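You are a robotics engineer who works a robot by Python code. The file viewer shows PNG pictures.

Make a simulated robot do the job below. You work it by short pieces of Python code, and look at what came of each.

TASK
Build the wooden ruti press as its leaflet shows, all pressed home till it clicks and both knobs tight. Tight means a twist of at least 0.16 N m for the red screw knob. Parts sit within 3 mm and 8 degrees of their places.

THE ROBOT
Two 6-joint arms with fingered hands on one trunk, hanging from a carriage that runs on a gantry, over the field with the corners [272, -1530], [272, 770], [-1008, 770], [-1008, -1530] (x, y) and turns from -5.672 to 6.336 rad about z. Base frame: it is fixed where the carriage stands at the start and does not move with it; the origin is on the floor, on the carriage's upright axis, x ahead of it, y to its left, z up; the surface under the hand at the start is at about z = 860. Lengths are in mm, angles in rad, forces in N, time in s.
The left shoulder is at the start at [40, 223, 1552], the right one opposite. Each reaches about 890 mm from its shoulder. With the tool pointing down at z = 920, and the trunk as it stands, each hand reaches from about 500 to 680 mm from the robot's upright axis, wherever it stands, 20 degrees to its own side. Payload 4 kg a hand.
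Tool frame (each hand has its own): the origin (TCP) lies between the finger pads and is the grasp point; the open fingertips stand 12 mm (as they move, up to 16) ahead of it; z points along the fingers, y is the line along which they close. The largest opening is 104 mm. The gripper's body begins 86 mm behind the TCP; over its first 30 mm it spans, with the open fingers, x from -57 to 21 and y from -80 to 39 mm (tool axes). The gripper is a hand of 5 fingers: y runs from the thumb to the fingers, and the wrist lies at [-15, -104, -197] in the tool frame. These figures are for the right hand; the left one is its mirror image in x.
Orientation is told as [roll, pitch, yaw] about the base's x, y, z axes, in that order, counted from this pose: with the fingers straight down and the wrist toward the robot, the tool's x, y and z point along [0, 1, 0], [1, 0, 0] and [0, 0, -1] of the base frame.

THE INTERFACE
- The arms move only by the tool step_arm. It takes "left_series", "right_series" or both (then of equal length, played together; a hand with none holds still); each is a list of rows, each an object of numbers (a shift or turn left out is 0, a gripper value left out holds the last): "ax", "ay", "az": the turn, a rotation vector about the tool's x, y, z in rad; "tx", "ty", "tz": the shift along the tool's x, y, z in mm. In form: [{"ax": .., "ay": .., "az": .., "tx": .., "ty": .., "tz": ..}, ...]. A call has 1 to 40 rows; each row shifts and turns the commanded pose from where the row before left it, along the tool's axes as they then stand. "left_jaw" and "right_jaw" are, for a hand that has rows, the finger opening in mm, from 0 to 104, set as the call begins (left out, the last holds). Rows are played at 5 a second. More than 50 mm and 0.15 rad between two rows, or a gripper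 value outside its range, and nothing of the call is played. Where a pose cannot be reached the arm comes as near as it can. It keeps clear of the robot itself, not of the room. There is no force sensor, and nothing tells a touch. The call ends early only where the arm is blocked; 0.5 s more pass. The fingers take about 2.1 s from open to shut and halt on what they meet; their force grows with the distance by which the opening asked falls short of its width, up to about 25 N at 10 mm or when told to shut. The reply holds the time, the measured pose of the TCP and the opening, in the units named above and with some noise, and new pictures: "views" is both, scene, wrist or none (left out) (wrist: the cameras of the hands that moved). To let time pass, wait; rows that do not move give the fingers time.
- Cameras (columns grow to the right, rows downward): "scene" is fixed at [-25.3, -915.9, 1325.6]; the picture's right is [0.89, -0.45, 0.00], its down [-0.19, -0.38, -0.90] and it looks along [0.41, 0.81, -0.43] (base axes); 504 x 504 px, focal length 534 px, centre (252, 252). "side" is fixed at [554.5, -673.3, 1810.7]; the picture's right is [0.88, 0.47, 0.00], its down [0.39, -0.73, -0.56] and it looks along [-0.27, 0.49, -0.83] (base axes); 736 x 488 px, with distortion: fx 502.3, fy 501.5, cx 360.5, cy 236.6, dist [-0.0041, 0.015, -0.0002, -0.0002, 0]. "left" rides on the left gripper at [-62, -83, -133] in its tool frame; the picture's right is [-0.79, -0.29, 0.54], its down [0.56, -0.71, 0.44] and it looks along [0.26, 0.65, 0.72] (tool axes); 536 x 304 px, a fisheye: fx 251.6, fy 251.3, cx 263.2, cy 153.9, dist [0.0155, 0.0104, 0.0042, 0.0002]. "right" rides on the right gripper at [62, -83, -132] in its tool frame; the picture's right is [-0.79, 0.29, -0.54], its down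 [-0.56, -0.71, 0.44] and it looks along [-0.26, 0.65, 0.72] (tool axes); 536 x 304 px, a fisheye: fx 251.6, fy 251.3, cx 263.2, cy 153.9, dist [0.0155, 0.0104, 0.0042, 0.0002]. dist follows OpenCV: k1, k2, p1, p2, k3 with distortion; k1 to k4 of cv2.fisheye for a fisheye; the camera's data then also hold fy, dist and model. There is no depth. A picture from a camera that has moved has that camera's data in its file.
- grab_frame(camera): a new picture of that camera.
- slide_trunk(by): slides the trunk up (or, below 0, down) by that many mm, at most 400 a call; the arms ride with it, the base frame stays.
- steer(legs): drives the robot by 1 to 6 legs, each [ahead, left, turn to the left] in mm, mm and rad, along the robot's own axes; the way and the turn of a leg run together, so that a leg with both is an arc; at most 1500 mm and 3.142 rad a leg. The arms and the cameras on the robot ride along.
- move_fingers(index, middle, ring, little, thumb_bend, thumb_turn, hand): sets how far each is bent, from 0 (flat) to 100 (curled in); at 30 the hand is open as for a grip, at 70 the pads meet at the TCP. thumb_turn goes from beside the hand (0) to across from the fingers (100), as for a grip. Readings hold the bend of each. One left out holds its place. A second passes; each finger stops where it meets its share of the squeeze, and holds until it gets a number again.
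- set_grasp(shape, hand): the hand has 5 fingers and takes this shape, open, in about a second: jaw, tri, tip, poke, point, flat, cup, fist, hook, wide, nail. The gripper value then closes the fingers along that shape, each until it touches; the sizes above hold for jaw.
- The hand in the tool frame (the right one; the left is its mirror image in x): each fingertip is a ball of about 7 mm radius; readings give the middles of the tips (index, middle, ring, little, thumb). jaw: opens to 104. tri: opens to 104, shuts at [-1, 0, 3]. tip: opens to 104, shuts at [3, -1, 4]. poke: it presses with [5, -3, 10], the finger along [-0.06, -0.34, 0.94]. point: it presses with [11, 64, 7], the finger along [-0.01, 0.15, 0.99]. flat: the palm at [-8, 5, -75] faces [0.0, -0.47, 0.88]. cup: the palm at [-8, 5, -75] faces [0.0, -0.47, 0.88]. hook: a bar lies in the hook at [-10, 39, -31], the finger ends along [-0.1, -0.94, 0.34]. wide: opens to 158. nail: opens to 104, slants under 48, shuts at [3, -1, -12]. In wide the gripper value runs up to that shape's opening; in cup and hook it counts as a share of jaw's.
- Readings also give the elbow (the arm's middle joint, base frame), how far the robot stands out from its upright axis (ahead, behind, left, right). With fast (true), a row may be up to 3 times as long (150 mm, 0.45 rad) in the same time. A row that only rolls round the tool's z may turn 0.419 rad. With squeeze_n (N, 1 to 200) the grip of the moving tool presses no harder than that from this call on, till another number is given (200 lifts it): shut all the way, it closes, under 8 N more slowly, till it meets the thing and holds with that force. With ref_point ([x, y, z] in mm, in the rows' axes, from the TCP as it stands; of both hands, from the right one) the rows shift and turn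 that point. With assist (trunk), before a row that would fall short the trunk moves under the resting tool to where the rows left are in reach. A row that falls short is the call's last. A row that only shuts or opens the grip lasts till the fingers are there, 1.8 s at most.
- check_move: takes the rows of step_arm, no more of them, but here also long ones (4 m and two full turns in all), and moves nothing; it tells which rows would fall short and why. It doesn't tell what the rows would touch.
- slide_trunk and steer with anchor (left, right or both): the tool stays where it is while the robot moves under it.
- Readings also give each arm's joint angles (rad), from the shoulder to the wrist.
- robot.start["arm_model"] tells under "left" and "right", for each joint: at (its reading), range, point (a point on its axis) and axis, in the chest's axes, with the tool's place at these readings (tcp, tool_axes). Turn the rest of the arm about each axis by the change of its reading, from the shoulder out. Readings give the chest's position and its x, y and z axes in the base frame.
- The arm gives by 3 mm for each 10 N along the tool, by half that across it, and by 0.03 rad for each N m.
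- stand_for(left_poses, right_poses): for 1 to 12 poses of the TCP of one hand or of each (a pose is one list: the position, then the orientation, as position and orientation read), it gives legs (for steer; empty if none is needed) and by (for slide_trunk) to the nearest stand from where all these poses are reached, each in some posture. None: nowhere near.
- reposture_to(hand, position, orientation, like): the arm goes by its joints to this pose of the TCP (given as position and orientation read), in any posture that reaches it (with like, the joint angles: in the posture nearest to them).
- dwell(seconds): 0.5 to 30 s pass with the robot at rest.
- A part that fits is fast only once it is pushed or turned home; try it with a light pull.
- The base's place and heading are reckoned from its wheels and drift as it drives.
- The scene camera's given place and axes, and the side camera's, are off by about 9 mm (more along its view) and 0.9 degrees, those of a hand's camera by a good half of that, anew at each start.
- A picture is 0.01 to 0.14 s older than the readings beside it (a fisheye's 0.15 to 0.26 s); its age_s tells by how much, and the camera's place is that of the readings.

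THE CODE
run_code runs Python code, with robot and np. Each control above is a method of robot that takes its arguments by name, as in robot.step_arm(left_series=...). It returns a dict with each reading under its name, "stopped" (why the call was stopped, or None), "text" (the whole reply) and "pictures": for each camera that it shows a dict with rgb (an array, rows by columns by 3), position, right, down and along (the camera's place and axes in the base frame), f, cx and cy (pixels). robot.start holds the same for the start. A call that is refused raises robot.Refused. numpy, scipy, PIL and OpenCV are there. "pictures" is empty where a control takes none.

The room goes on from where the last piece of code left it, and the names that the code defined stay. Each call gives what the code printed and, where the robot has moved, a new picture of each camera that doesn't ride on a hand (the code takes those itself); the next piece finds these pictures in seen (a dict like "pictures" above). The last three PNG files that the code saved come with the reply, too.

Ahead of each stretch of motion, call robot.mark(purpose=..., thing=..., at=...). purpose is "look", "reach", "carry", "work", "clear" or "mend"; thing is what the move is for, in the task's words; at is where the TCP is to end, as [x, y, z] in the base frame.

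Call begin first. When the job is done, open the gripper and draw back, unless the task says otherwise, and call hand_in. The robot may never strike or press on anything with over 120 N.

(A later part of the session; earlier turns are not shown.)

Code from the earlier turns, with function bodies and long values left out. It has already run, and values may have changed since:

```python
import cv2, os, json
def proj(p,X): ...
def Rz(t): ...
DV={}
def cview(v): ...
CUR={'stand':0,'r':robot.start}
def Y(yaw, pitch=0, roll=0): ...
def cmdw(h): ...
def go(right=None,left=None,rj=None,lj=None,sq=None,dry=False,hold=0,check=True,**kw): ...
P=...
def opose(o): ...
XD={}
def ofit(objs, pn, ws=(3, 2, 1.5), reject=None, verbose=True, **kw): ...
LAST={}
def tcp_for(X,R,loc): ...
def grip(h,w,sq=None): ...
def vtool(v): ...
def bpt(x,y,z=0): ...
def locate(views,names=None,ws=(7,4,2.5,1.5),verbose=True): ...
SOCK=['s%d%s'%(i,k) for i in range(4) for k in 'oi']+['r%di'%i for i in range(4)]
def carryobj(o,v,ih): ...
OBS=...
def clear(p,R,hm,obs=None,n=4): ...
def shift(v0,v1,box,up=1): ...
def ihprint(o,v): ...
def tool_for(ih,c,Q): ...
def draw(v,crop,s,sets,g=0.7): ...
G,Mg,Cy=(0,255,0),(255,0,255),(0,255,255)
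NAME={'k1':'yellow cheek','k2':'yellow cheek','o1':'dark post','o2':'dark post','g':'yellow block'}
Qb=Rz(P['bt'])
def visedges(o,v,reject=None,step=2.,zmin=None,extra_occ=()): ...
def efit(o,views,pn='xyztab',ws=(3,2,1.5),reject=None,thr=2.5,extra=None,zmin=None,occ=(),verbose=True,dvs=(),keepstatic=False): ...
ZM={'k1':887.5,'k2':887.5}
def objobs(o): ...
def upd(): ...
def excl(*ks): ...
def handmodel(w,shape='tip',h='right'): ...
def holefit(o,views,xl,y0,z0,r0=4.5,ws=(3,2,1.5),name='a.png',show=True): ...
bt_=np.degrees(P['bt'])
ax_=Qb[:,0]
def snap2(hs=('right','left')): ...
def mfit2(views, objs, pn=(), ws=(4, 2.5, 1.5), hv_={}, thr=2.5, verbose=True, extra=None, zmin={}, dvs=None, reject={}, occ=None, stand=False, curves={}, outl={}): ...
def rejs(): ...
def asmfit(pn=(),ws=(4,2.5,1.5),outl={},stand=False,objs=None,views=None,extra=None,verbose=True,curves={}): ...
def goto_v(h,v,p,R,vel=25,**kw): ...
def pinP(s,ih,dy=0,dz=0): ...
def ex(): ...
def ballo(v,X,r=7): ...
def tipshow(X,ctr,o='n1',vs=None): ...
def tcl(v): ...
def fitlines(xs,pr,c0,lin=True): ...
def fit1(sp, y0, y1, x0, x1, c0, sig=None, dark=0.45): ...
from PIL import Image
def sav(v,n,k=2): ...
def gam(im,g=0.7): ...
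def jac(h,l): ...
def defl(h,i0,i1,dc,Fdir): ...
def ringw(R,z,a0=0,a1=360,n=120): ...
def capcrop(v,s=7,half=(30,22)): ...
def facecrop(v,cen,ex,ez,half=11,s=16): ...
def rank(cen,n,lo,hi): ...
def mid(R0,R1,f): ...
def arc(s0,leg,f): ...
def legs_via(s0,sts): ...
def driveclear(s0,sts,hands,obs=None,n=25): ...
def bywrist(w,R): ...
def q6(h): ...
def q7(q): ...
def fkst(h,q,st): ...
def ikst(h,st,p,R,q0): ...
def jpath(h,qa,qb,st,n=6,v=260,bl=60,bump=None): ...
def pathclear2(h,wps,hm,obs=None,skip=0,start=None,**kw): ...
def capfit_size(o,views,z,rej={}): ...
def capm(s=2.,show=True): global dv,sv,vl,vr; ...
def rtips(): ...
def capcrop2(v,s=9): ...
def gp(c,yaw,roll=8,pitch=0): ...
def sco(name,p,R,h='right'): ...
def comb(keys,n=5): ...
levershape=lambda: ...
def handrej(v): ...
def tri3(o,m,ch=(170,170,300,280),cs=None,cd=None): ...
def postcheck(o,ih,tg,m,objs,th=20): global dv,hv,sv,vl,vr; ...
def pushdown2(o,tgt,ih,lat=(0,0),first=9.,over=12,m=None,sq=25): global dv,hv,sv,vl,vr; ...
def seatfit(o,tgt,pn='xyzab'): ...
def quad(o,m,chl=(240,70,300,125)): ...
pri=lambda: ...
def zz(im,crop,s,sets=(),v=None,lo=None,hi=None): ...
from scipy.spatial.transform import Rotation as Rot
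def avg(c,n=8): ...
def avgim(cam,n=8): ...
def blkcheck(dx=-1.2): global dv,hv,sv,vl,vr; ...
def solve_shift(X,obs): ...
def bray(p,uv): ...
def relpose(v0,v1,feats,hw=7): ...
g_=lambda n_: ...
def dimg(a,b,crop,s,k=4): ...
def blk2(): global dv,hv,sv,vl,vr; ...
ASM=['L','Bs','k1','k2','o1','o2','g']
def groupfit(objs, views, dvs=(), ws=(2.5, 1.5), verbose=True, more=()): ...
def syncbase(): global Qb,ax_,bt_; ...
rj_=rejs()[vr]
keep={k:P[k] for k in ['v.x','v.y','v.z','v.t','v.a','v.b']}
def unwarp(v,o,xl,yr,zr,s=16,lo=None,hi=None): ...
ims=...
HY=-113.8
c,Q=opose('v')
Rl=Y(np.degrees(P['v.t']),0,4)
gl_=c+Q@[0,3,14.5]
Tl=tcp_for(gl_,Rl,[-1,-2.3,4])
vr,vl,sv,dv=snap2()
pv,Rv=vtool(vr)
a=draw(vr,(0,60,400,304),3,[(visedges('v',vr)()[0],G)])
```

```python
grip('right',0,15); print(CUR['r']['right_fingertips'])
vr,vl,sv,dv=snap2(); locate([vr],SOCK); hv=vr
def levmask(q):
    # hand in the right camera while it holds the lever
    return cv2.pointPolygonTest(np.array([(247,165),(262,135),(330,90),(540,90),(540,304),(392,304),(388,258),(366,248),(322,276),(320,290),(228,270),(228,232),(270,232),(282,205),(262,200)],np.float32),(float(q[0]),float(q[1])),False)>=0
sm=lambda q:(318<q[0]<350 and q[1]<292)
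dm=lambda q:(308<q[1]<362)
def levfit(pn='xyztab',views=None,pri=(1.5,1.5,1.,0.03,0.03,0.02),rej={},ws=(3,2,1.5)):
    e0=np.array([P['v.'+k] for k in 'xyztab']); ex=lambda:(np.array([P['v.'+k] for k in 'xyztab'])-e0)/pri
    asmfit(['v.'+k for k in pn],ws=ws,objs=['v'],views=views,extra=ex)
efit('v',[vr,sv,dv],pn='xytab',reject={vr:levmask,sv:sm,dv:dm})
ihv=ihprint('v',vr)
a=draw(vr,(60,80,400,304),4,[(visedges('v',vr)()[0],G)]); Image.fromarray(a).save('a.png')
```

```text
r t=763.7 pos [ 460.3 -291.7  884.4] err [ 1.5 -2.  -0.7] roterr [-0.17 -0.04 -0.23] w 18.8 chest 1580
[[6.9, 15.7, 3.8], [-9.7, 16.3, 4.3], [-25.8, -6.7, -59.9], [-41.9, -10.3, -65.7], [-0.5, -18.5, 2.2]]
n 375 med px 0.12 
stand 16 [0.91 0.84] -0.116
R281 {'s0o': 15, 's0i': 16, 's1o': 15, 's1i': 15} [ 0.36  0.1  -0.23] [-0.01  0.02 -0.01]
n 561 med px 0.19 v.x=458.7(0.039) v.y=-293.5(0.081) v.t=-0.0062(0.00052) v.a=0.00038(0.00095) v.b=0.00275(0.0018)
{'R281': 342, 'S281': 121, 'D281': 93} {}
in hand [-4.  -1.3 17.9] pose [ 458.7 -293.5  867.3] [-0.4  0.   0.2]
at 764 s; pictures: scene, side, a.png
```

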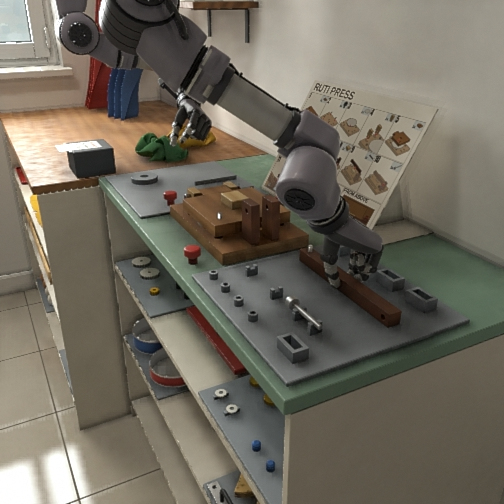

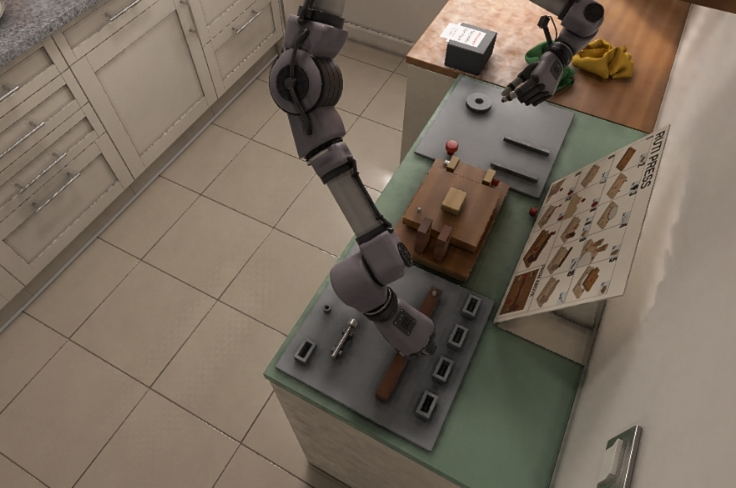

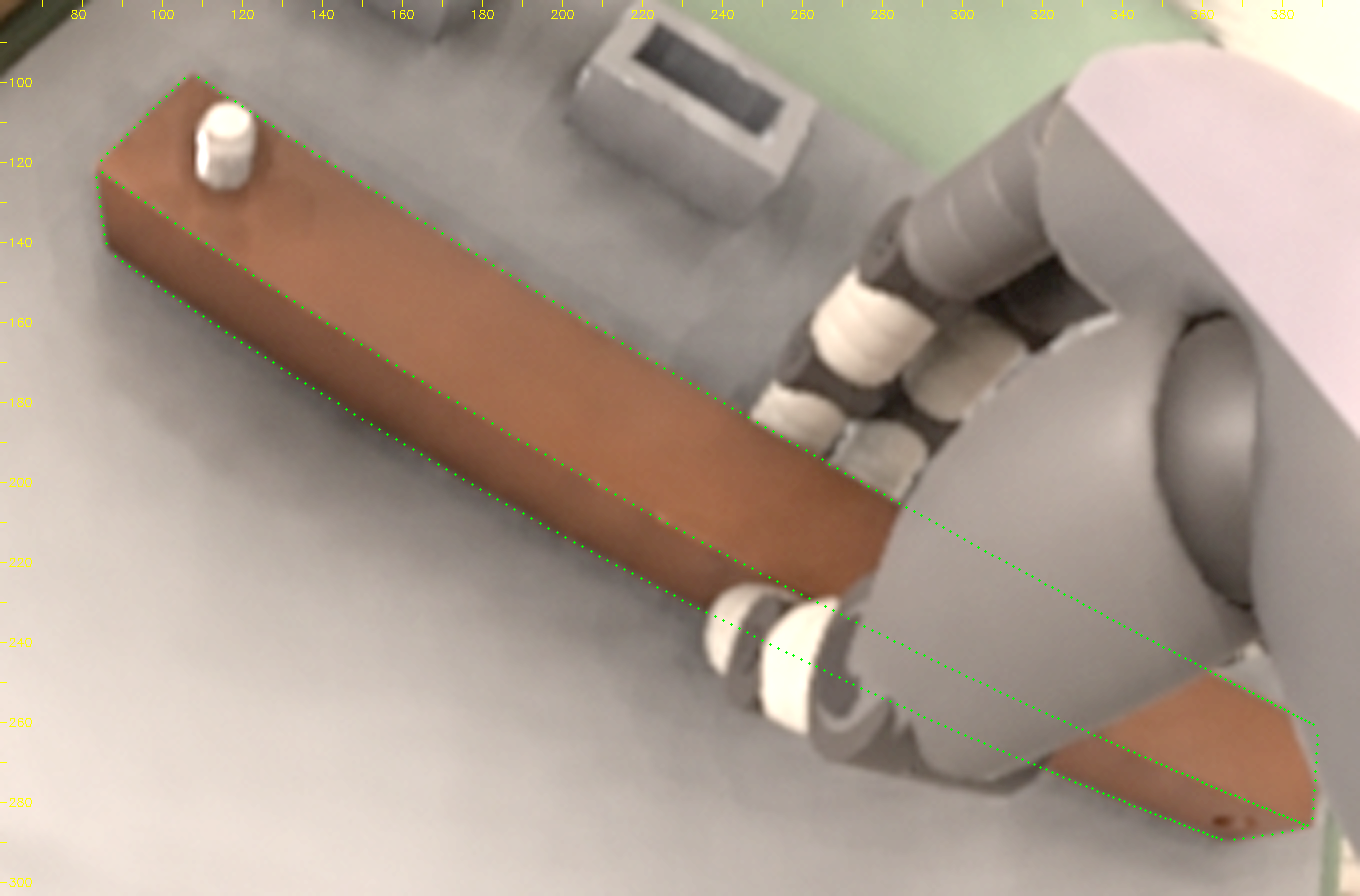

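```python
NAME['v']='lever'
tv=bpt(0,-115-HY,52.0)
Th,Rh=tool_for(ihv,tv+[0,0,28+6],Qb); cc,CC=cmdw('right'); print(Th)
wr=[(cc+[0,0,45],CC,110,25),(np.array([459,-235,1012.]),CC,200,50),(np.array([418,-30,1014.]),Rh,220,40),(Th+[0,0,0],Rh,90)]
def levpts():
    g=np.array([(sx*11.8,y,z) for sx in(-1,1) for z in (0,24) for y in np.linspace(-126,126,26)]); return g
hm=(ihv[0]+levpts()@ihv[1].T,np.zeros(104))
print(pathclear2('right',wr,hm,obs=excl('lever','mat','table','g') +['g'],skip=3)); print(pathclear2('right',wr,handmodel(20,'tri'),obs=excl('lever')))
robot.mark(purpose='carry',thing='lever',at=[float(x) for x in Th-[0,0,34]])
go(right=wr)
vr,vl,sv,dv=snap2(); hv=vr; sav(vr,'a.png',2); sav(vl,'b.png',2)
```

```text
[410.471  32.679 991.361]
{'o2': (6.4, 79), 'o1': (6.4, 79), 'g': (34.3, 79), 'lid': (54.0, 79), 'base': (55.3, 3)}
{'mat': (5.4, 0), 'table': (13.4, 0), 'socks': (32.8, 0), 'o2': (33.6, 51), 'o1': (36.3, 50)}
r t=767.1 pos [413.4  30.8 988.7] err [ 2.9 -1.9 -2.7] roterr [-0.35  0.25 -0.32] w 18.5 chest 1580
at 767 s; pictures: scene, side, a.png, b.png
```

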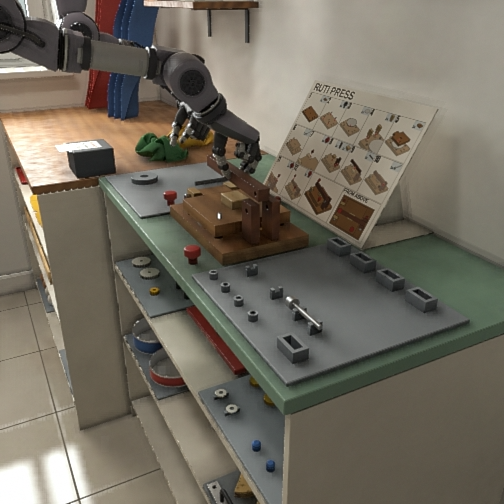

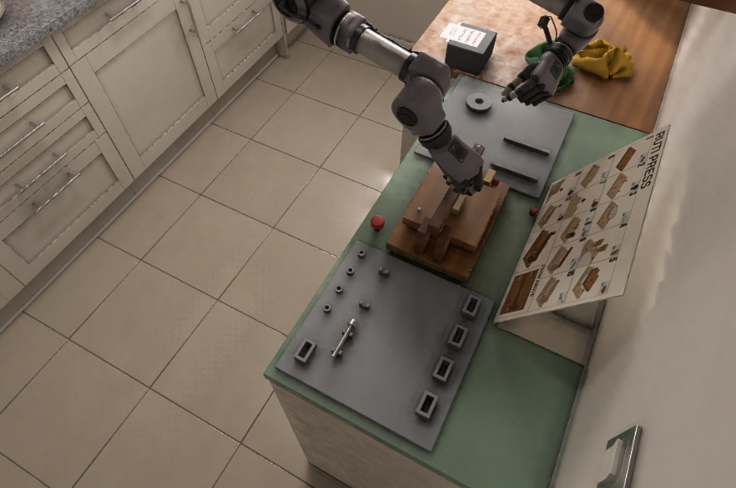

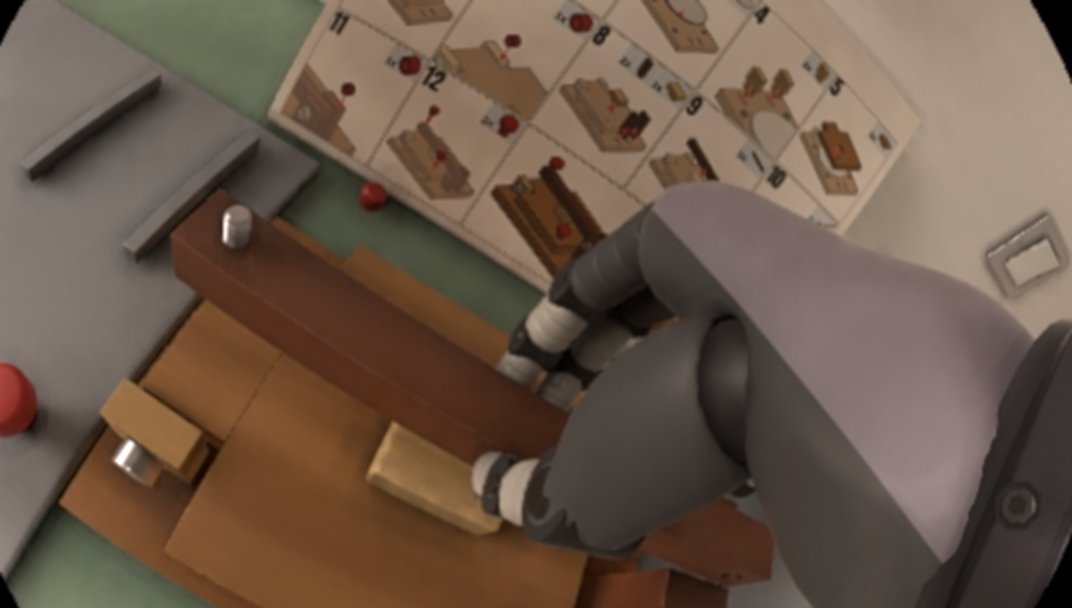

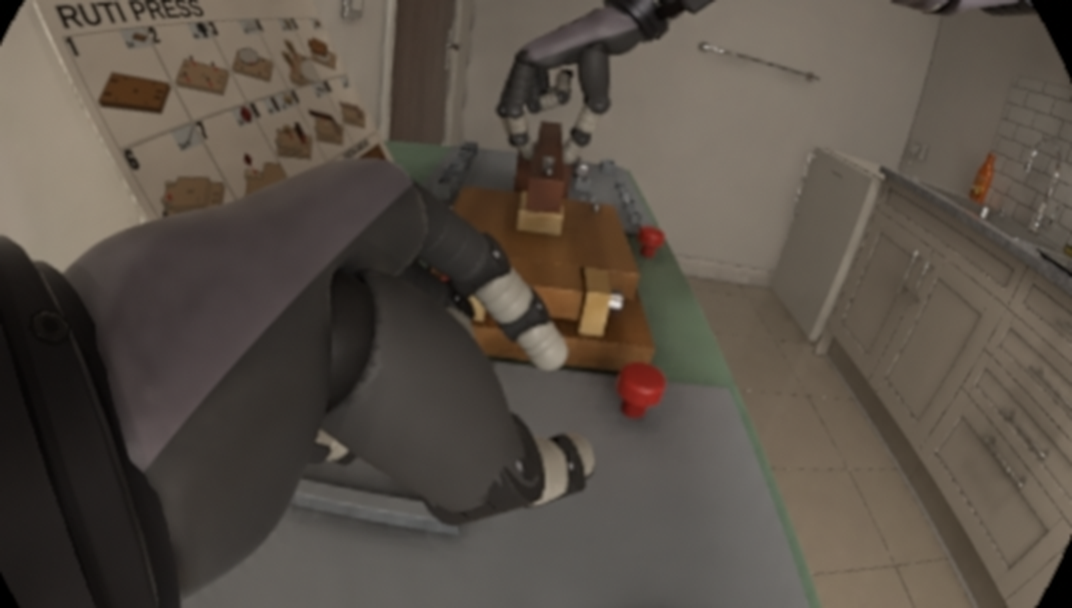

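```python
def levcheck(ih_,pri=(2,2,1.5,0.03,0.04,0.03),show=True,ws=(4,2.5,1.5)):
    global ihv
    carryobj('v',vr,ih_)
    mfit2([vr,vl],ASM,[],ws=(3,2,1.5),hv_={'right':vr,'left':vl},zmin=ZM,reject={vr:levmask,vl:rejs()[vl]},occ=ASM+['v'],verbose=False)
    carryobj('v',vr,ih_)
    e0=np.array([P['v.'+k] for k in 'xyztab']); ex=lambda:(np.array([P['v.'+k] for k in 'xyztab'])-e0)/pri
    mfit2([vr,vl,sv,dv],ASM+['v'],['v.'+k for k in 'xyztab'],ws=ws,hv_={'right':vr,'left':vl},zmin=ZM,reject={vr:levmask,vl:rejs()[vl]},extra=ex,verbose=False)
    ihv=ihprint('v',vr); c,Q=opose('v'); b0=bpt(0,0,0)
    print('hole',((c+Q@[0,HY,12]-b0)@Qb-[0,-115,64]).round(2),'centre',((c-b0)@Qb).round(2),'rot deg',np.degrees(Rot.from_matrix(Qb.T@Q).as_rotvec()).round(2),'err',(vtool(vr)[0]-cmdw('right')[0]).round(1),'DV',DV[vr][:3].round(1))
    if show:
        E=lambda v_:[(XD[k][0]()[0][i],G if k[0]=='v' else Mg) for k,i,e,n in LAST[v_]]
        a=draw(vr,(60,80,400,304),4,E(vr)); Image.fromarray(a).save('a.png')
        b=draw(sv,(236,168,290,228),13,E(sv)); d=draw(dv,(405,205,460,265),13,E(dv)); Image.fromarray(np.hstack([b,d])).save('b.png')
levcheck(ihv)
```

```text
in hand [-3.3 -1.6 17.9] pose [410.4  27.1 971.9] [-0.8  0.8 -0.4]
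hole [-1.45 -2.96 31.03] centre [ 1.11 -4.03 84.7 ] rot deg [ 0.83 -0.4  -1.25] err [ 1.5 -3.5 -1.3] DV [-1.  -3.   0.2]
at 767 s; pictures: a.png, b.png
```

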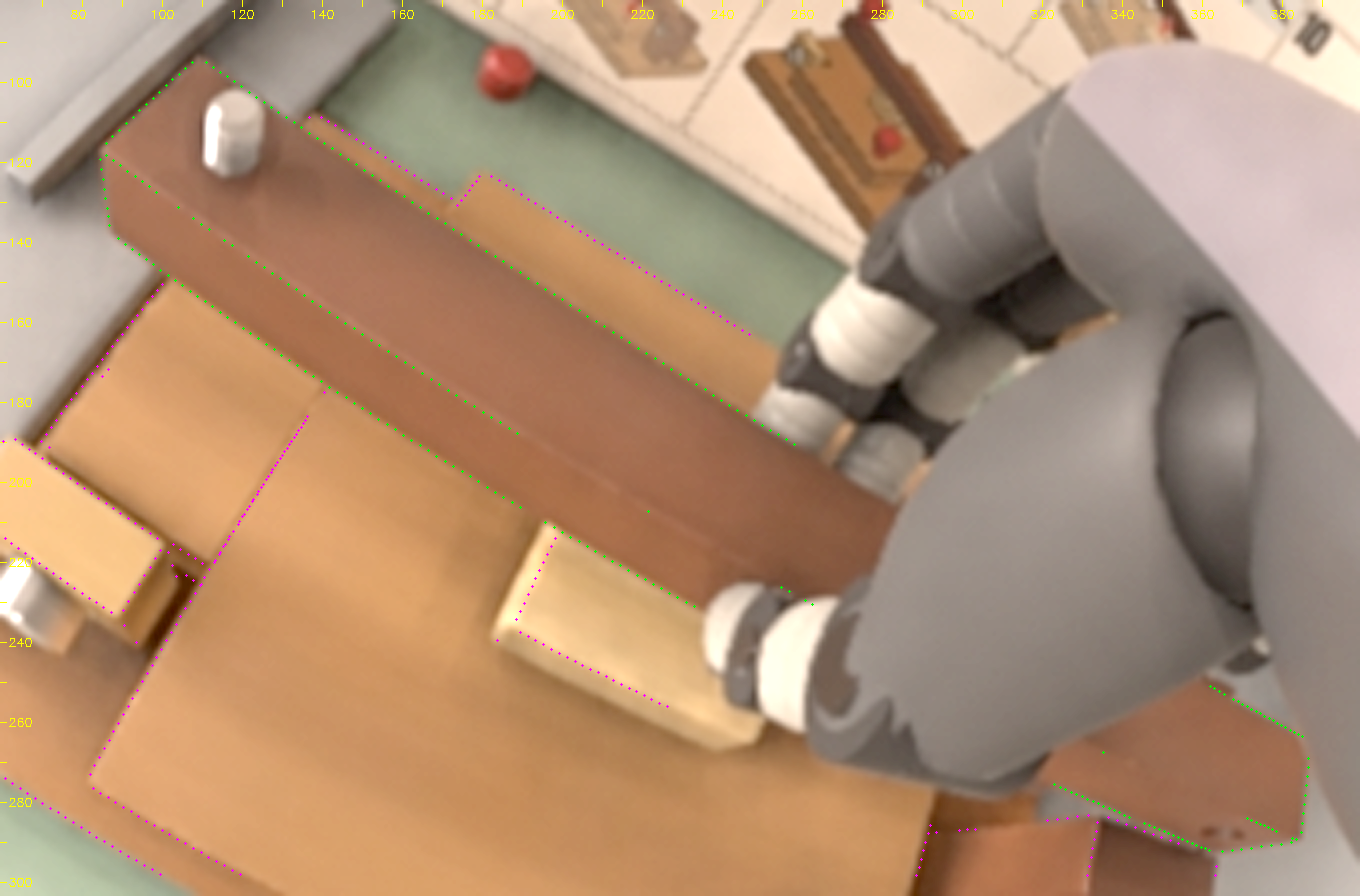

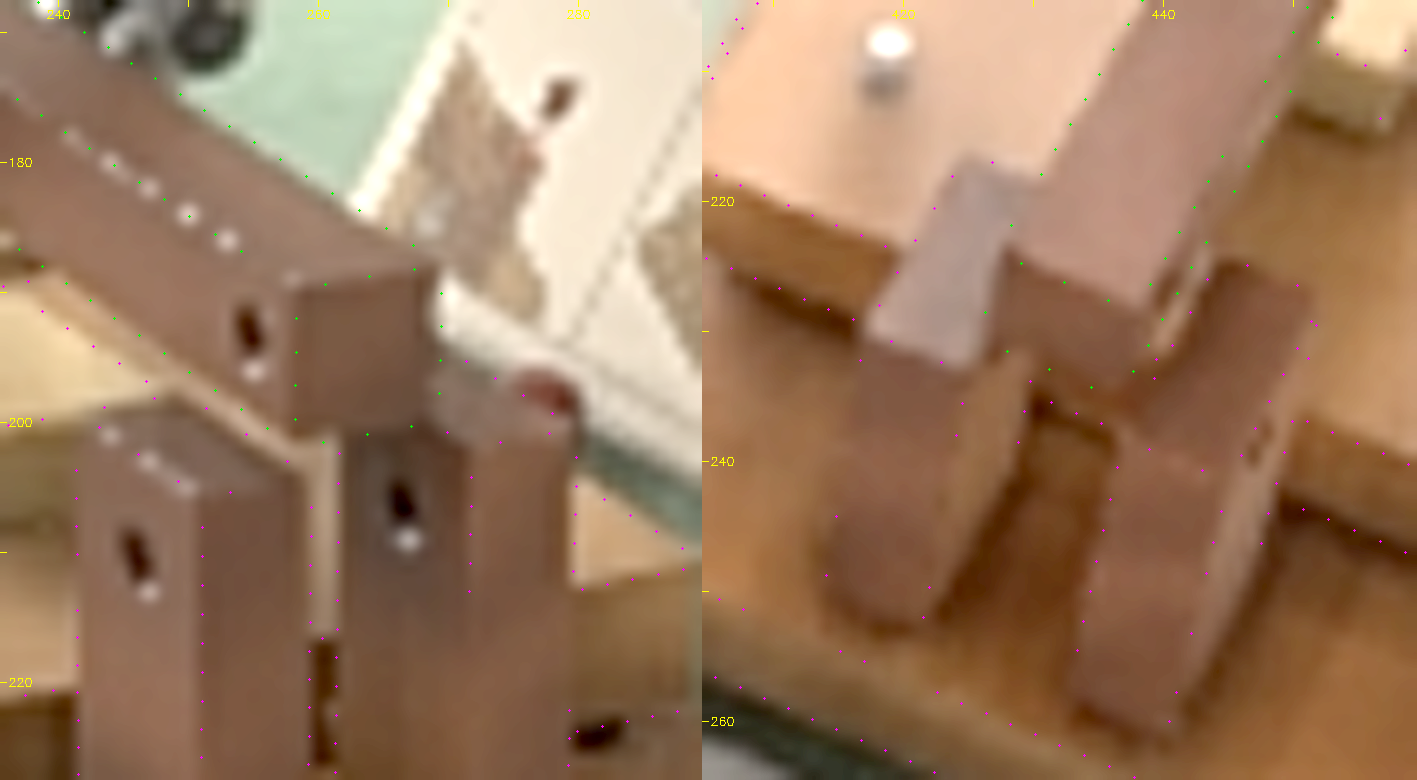

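```python
tie=lambda:np.array([(P['g.x']-P['L.x'])/0.2,(P['g.y']-P['L.y'])/0.2,(P['g.t']-P['L.t'])/0.005])
mfit2([vr,vl,sv,dv,'S279','D279','R279'],ASM,['L.x','L.y','L.t','g.x','g.y','g.t'],ws=(3,2,1.5),hv_={'right':vr,'left':vl},zmin=ZM,reject={vr:levmask,vl:rejs()[vl]},occ=ASM+['v'],extra=tie,dvs=[vr,vl])
print((opose('L')[0]-bpt(0,0,0))@Qb,P['L.t']-P['bt']); upd()
levcheck(ihv)
ims=[unwarp(v_,'v',-11.7,(-135,-95),(-45,27),9) for v_ in (vr,sv)]+[unwarp(v_,'o1',-9,(-25,25),(20,92),9) for v_ in (vr,sv)]
Image.fromarray(np.hstack([i[:648] for i in ims])).save('c.png')
```

```text
n 2517 med px 0.21 L.x=410.4(0.054) L.y=32.2(0.058) L.t=0.0127(0.00064) g.x=409.9(0.086) g.y=31.7(0.13) g.t=0.0149(0.0036)
{'L@R282': 175, 'Bs@R282': 101, 'k2@R282': 66, 'o1@R282': 29, 'g@R282': 32, 'L@L282': 75, 'Bs@L282': 39, 'k2@L282': 31, 'o1@L282': 10, 'o2@L282': 11, 'g@L282': 13, 'L@S282': 128, 'Bs@S282': 158, 'k1@S282': 5, 'k2@S282': 11, 'o1@S282': 50, 'o2@S282': 43, 'g@S282': 22, 'L@D282': 145, 'Bs@D282': 225, 'k1@D282': 14, 'o1@D282': 18, 'o2@D282': 34, 'g@D282': 10, 'L@S279': 131, 'Bs@S279': 159, 'k1@S279': 6, 'k2@S279': 11, 'o1@S279': 51, 'o2@S279': 41, 'g@S279': 22, 'L@D279': 144, 'Bs@D279': 202, 'k1@D279': 14, 'o1@D279': 22, 'o2@D279': 37, 'g@D279': 10, 'L@R279': 47, 'Bs@R279': 140, 'o2@R279': 14} {'R282': [-1.4, -2.1, 0.1], 'L282': [-0.4, 1.2, -1.1]}
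[ 1.173  1.106 31.83 ] 0.005012995527276226
in hand [-3.3 -1.6 18. ] pose [410.4  27.5 972. ] [-0.8  0.8 -0.4]
hole [-1.34 -2.53 31.22] centre [ 1.14 -3.6  84.72] rot deg [ 0.75 -0.46 -1.2 ] err [ 1.5 -3.  -1.3] DV [-1.3 -2.2  0.1]
at 767 s; pictures: a.png, b.png, c.png
```

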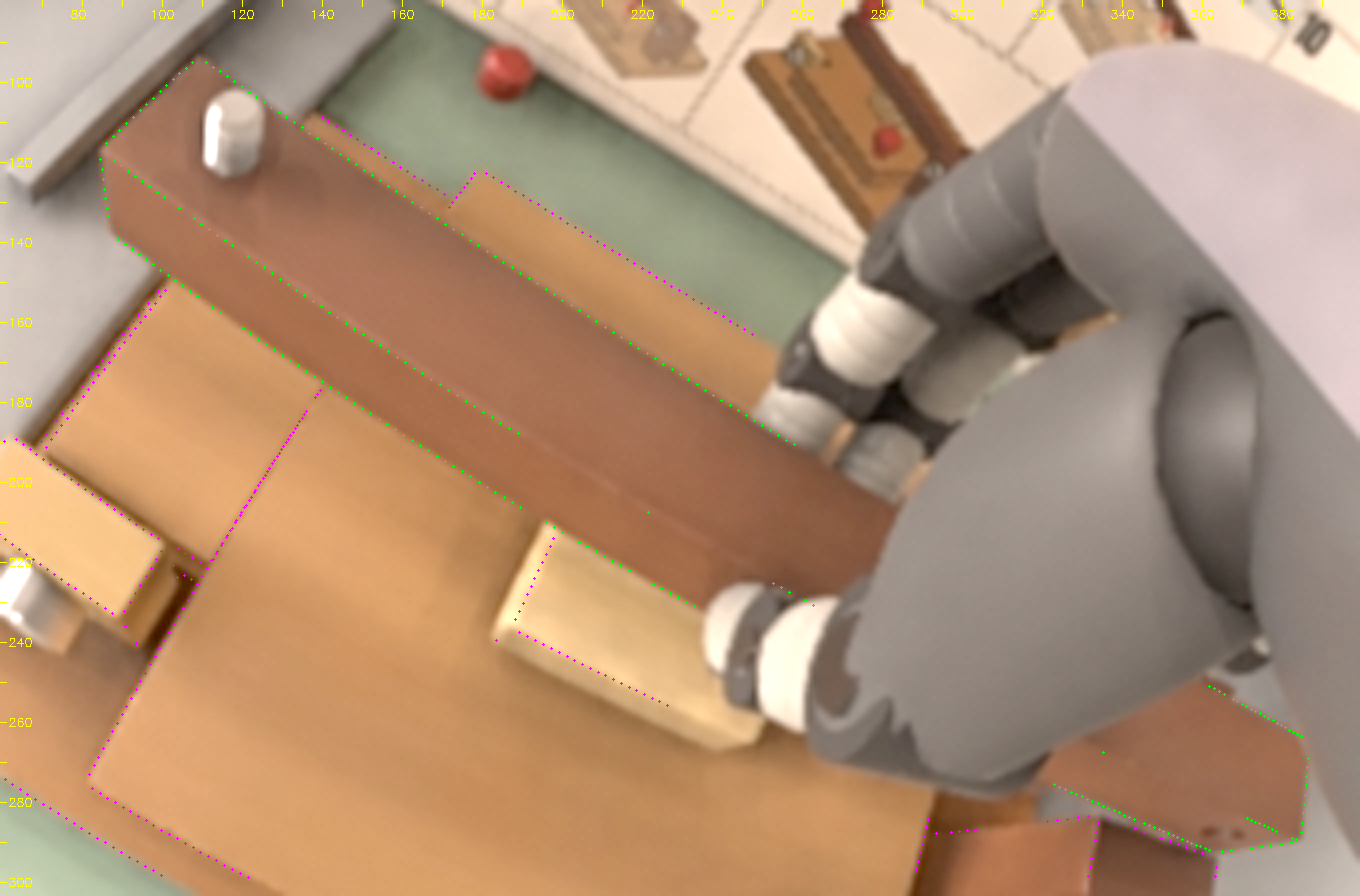

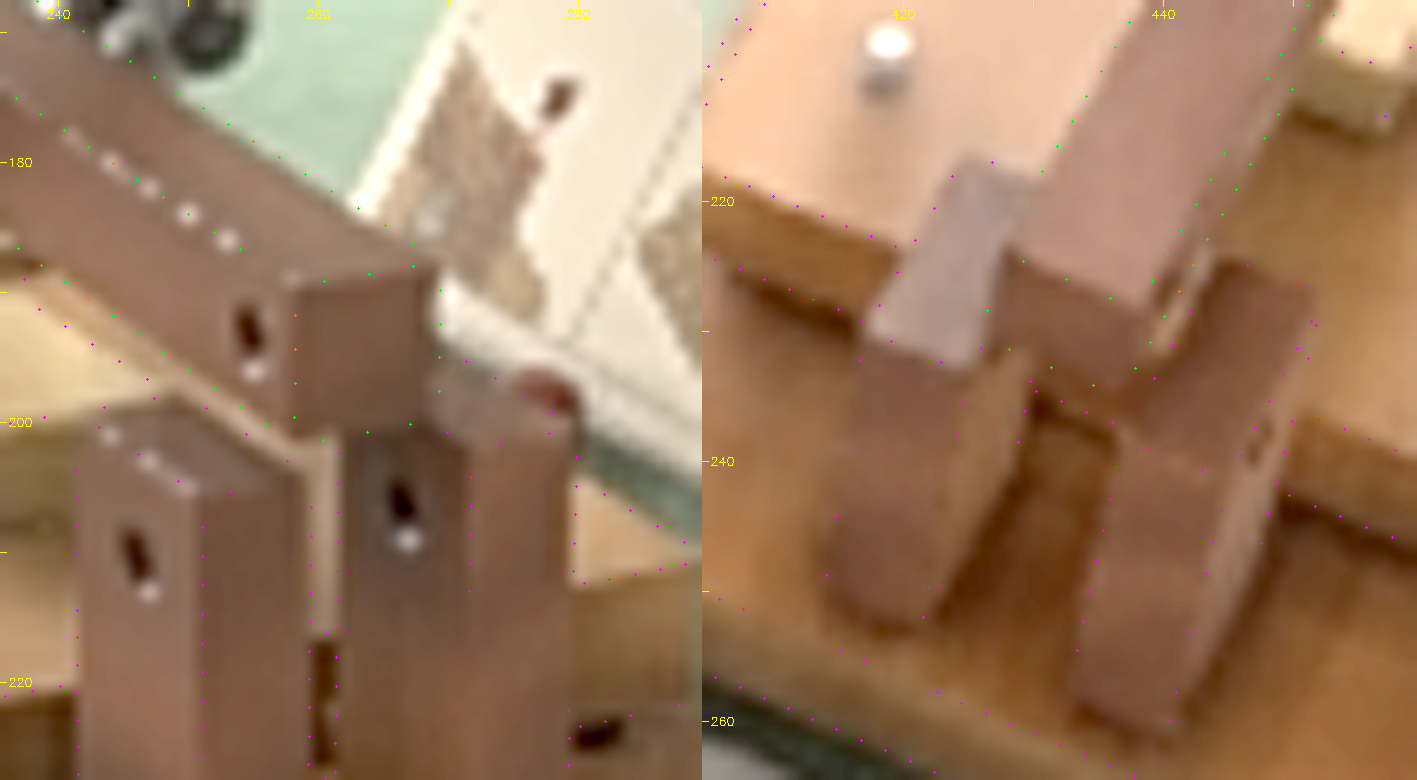

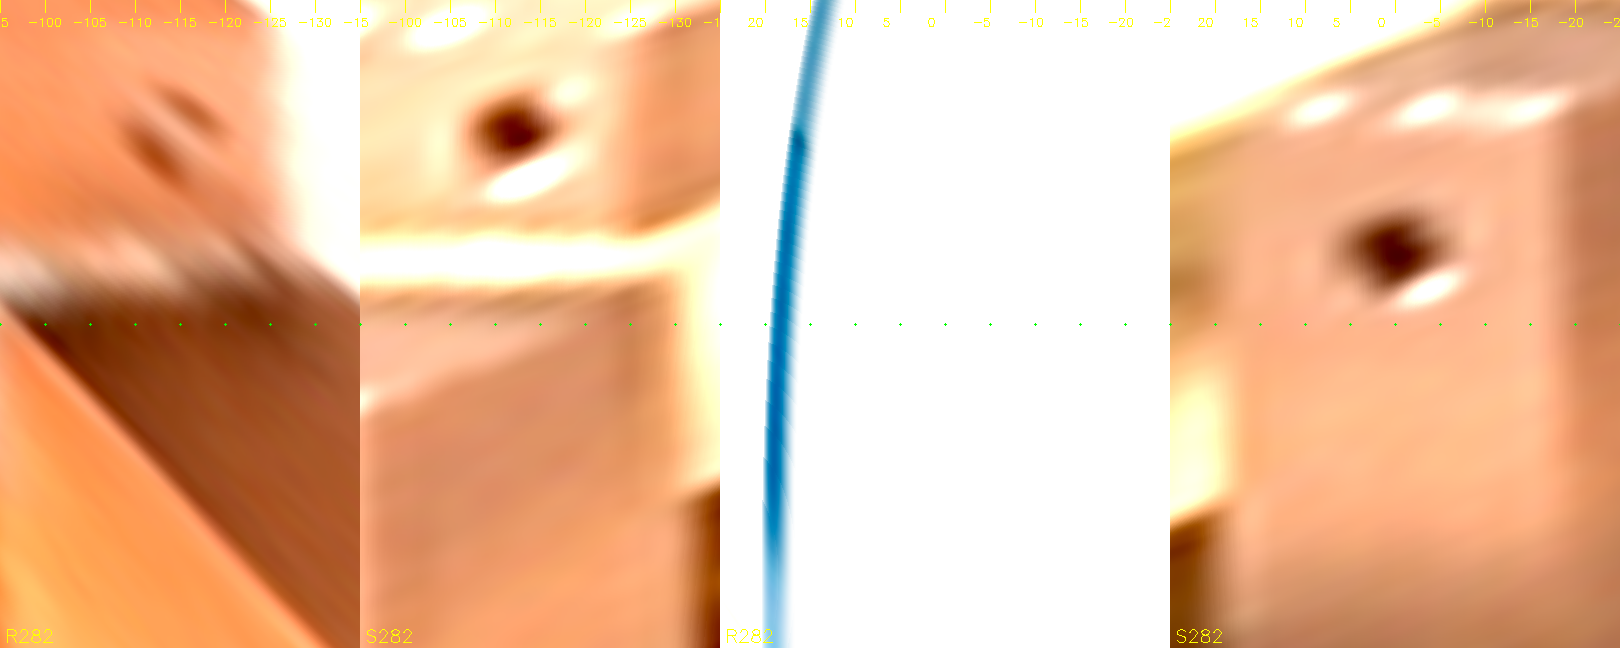

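```python
Tn,Rn=tool_for(ihv,bpt(0.2,-115-HY,83.0),Qb); print((Tn-vtool(vr)[0]).round(2))
goto_v('right',vr,Tn,Rn,vel=12)
vr,vl,sv,dv=snap2(); hv=vr; levcheck(ihv,ws=(2.5,1.5))
ims=[unwarp(v_,'v',-11.7,(-135,-95),(-45,27),9) for v_ in (vr,sv)]+[unwarp(v_,'o1',-9,(-25,25),(20,92),9) for v_ in (sv,)]
Image.fromarray(np.hstack([i[:648] for i in ims])).save('a.png')
```

```text
[-0.87  2.67 -1.77]
r t=767.9 pos [411.   34.5 987.8] err [ 1.4 -0.8 -1.8] roterr [-0.23  0.06 -0.26] w 18.5 chest 1580
in hand [-3.6 -1.6 17.9] pose [409.4  31.3 970.6] [ 0.5 -0.  -0.1]
hole [ 0.36  1.45 31.38] centre [ 0.18  0.25 83.35] rot deg [-0.01 -0.1   0.1 ] err [ 1.5 -1.3 -0.9] DV [-0.  -0.6  0.1]
at 768 s; pictures: scene, side, b.png, a.png
```

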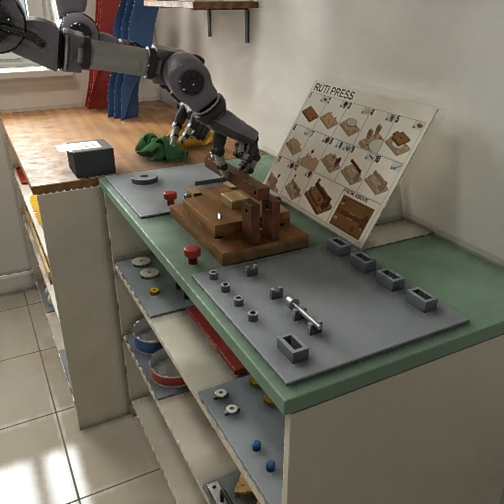

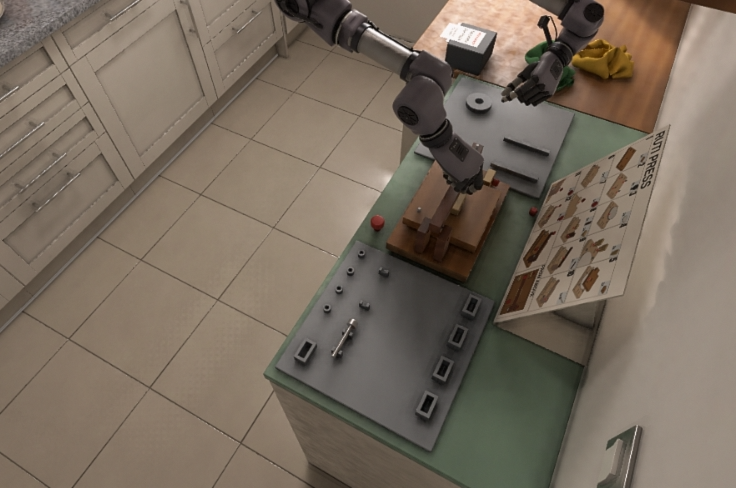

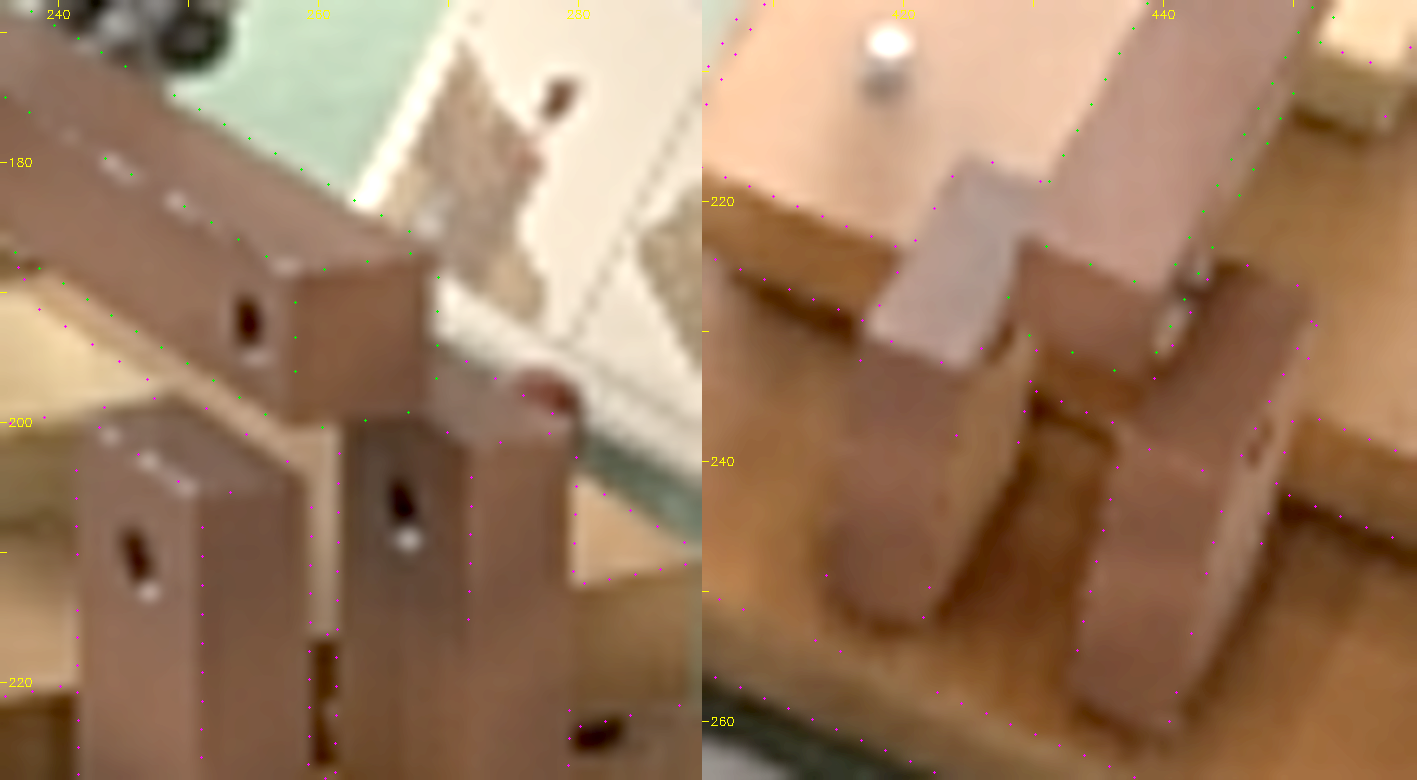

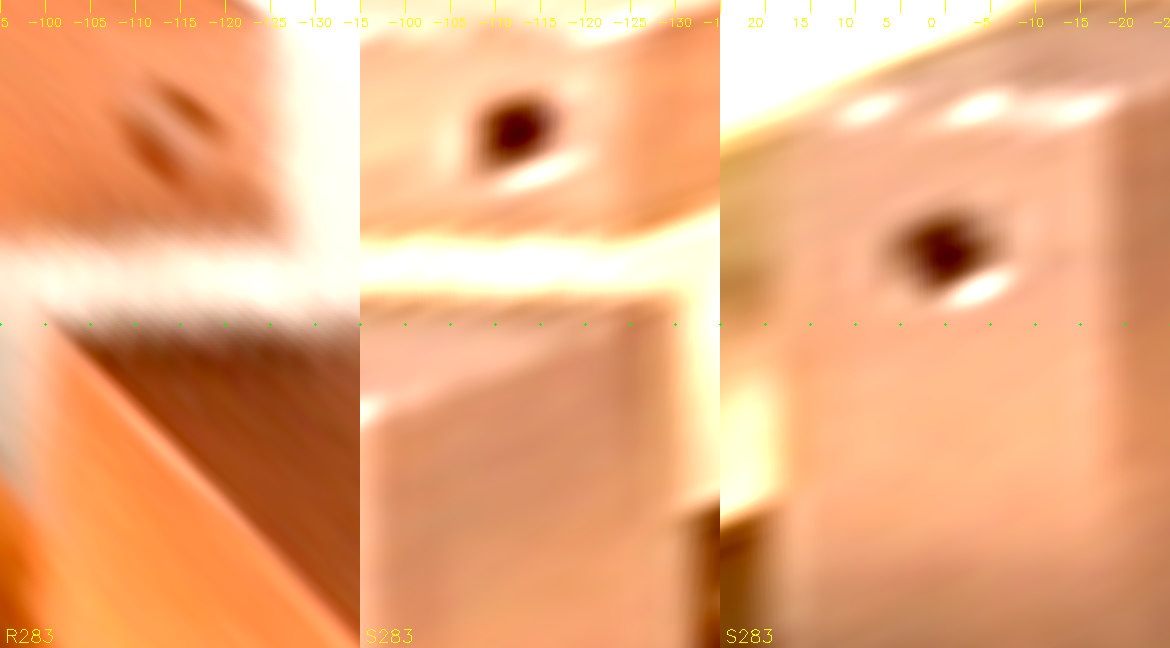

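```python
cc,CC=cmdw('right'); v0=vr
go(right=[(cc+[0,-0.6,-9],CC,20)])
vr,vl,sv,dv=snap2(); s1=shift(v0,vr,(78,88,130,145)); print('in-hand shift of far end',s1)
levcheck(ihv,ws=(2.5,1.5),show=False); c,Q=opose('v'); a_=np.degrees(Rot.from_matrix(Qb.T@Q).as_rotvec())
if abs(a_[0])<0.9:
    hy=((c+Q@[0,HY,12]-bpt(0,-115,64))@Qb); cc,CC=cmdw('right')
    go(right=[(cc+[0,-hy[1],-(hy[2]-3.0)],CC,25)])
    vr,vl,sv,dv=snap2(); levcheck(ihv,ws=(2.5,1.5))
```

```text
r t=768.8 pos [411.   35.  978.8] err [ 1.4  0.3 -1.8] roterr [-0.17  0.12 -0.14] w 18.5 chest 1580
in-hand shift of far end [-0.02 -0.24  0.94  1.87]
in hand [-3.3 -1.6 18. ] pose [409.1  31.6 962.8] [ 0.5  0.2 -0. ]
hole [ 0.05  1.62 23.1 ] centre [-0.14  0.47 75.54] rot deg [ 0.22 -0.02  0.1 ] err [ 1.2 -0.8  0.3] DV [ 0.2 -0.6  1.1]
r t=770.1 pos [410.1  31.6 959.2] err [ 0.5 -1.5 -1.3] roterr [-0.17  0.12 -0.14] w 18.5 chest 1580
in hand [-3.3 -1.6 18.1] pose [410.   30.3 942. ] [0.4 0.3 0.2]
hole [0.72 0.33 2.09] centre [ 0.75 -0.8  54.78] rot deg [ 0.35  0.18 -0.03] err [ 2.1 -0.5 -0.3] DV [0.4 0.5 1.3]
at 770 s; pictures: scene, side, a.png, b.png
```

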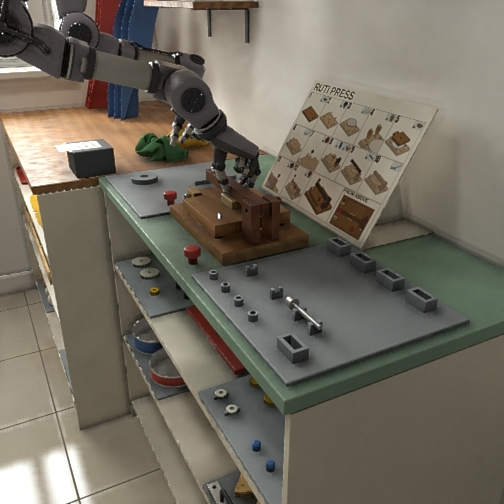

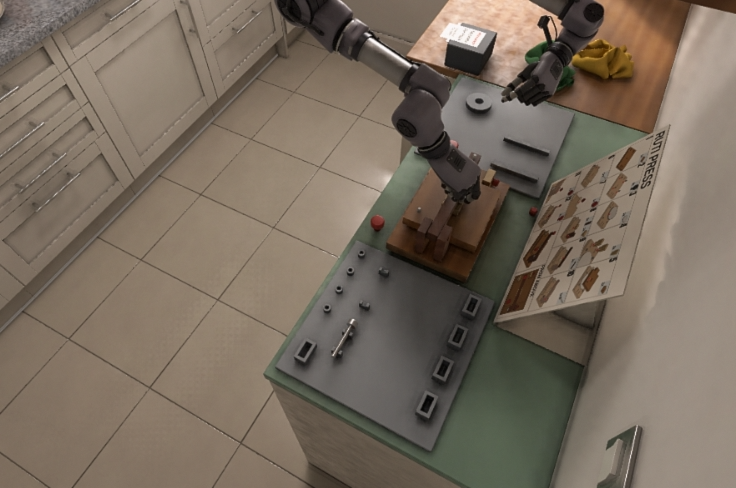

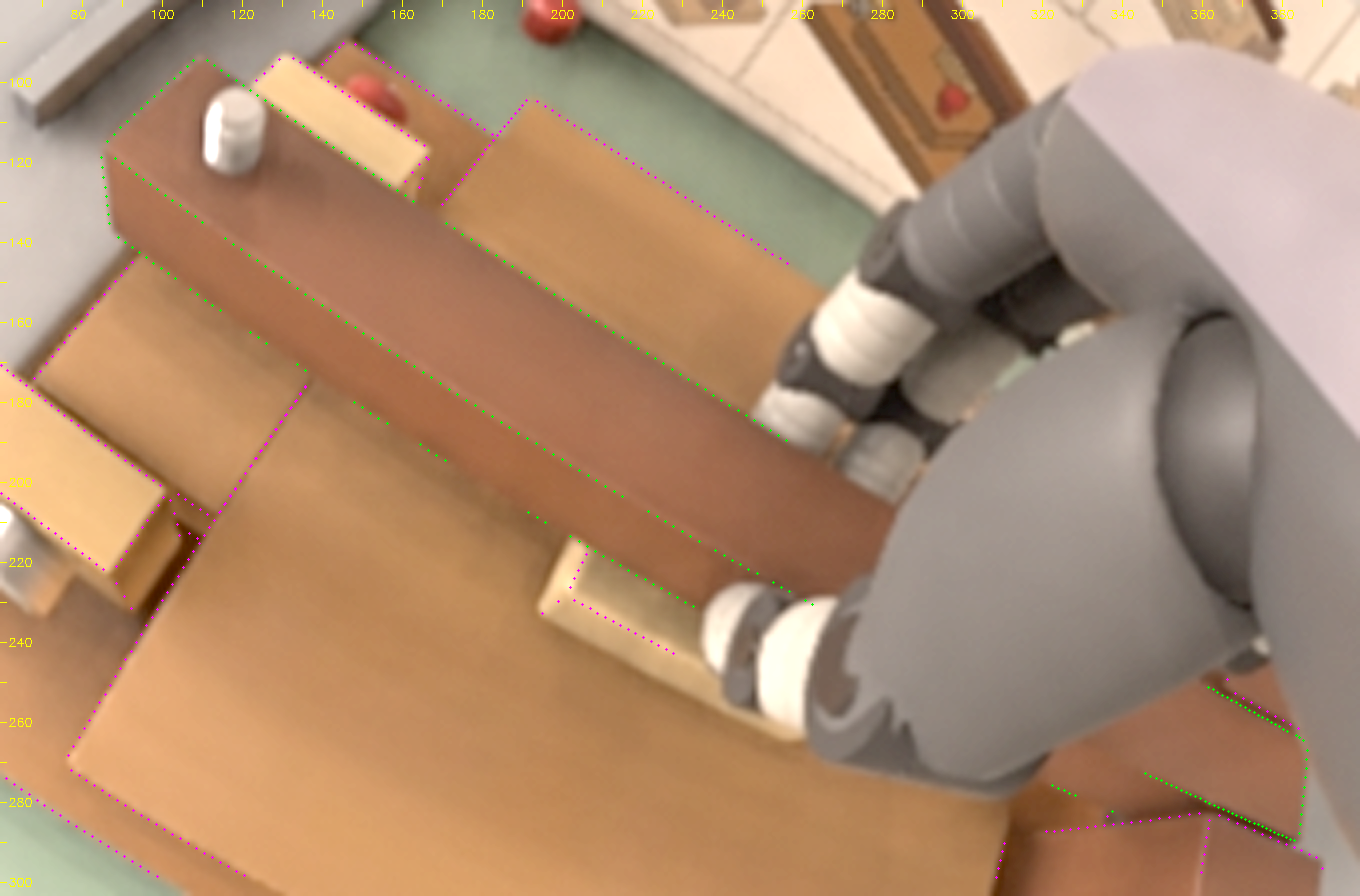

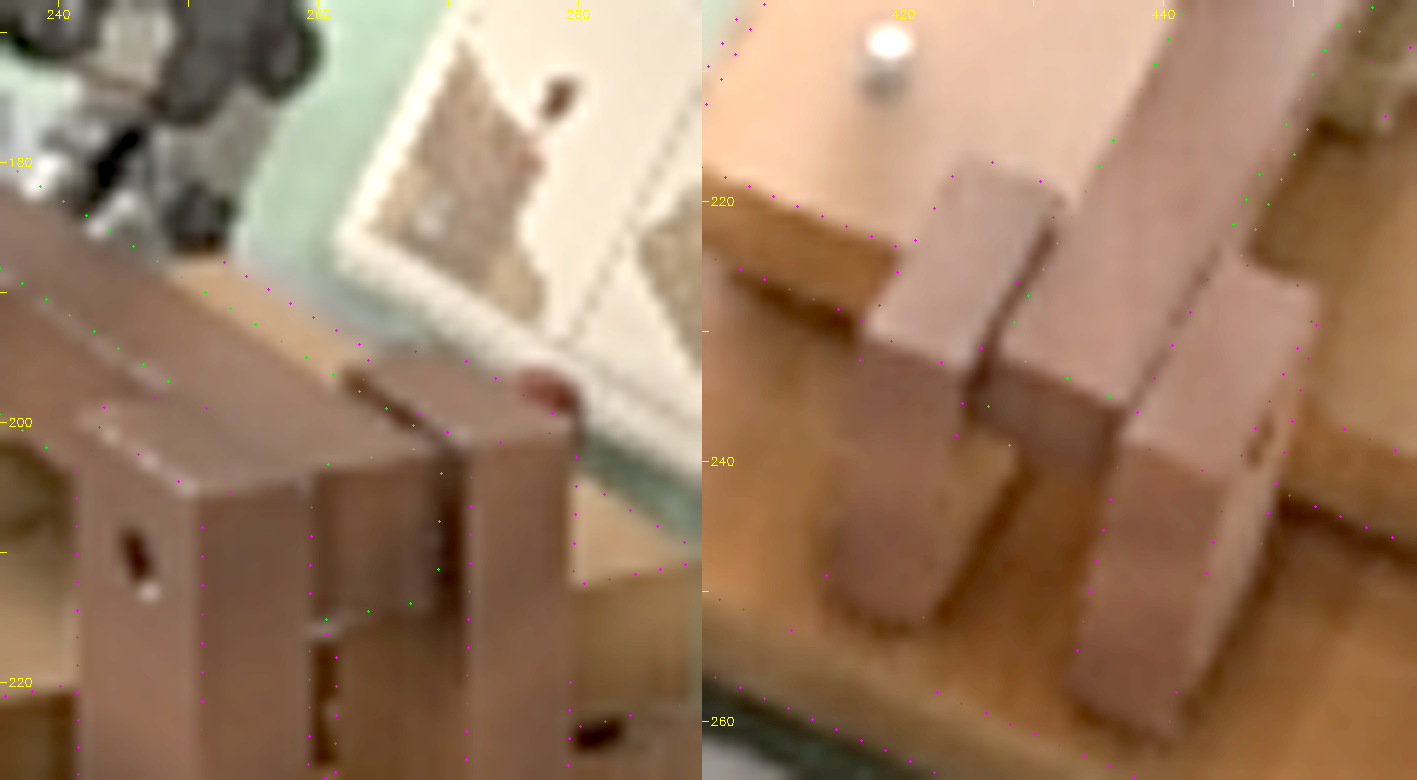

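```python
cc,CC=cmdw('right'); v0=vr
go(right=[(cc+[-0.4,-0.2,-4.2],CC,8)])
vr,vl,sv,dv=snap2(); print('in-hand shift of far end',shift(v0,vr,(78,88,130,145))); levcheck(ihv,ws=(2.5,1.5))
```

```text
r t=770.9 pos [411.2  32.3 956.4] err [ 2.  -0.6  0.1] roterr [-0.11 -0.05 -0.26] w 18.6 chest 1580
in-hand shift of far end [-0.07 -0.04  1.07 -3.49]
in hand [-3.5 -1.5 17.7] pose [409.7  29.4 939.6] [ 0.3  0.1 -0.8]
hole [ 0.08 -0.56  0.16] centre [ 0.48 -1.74 52.34] rot deg [ 0.09 -0.77 -0.12] err [ 2.1 -0.9  1.1] DV [ 0.5 -0.2  0.6]
at 771 s; pictures: scene, side, a.png, b.png
```

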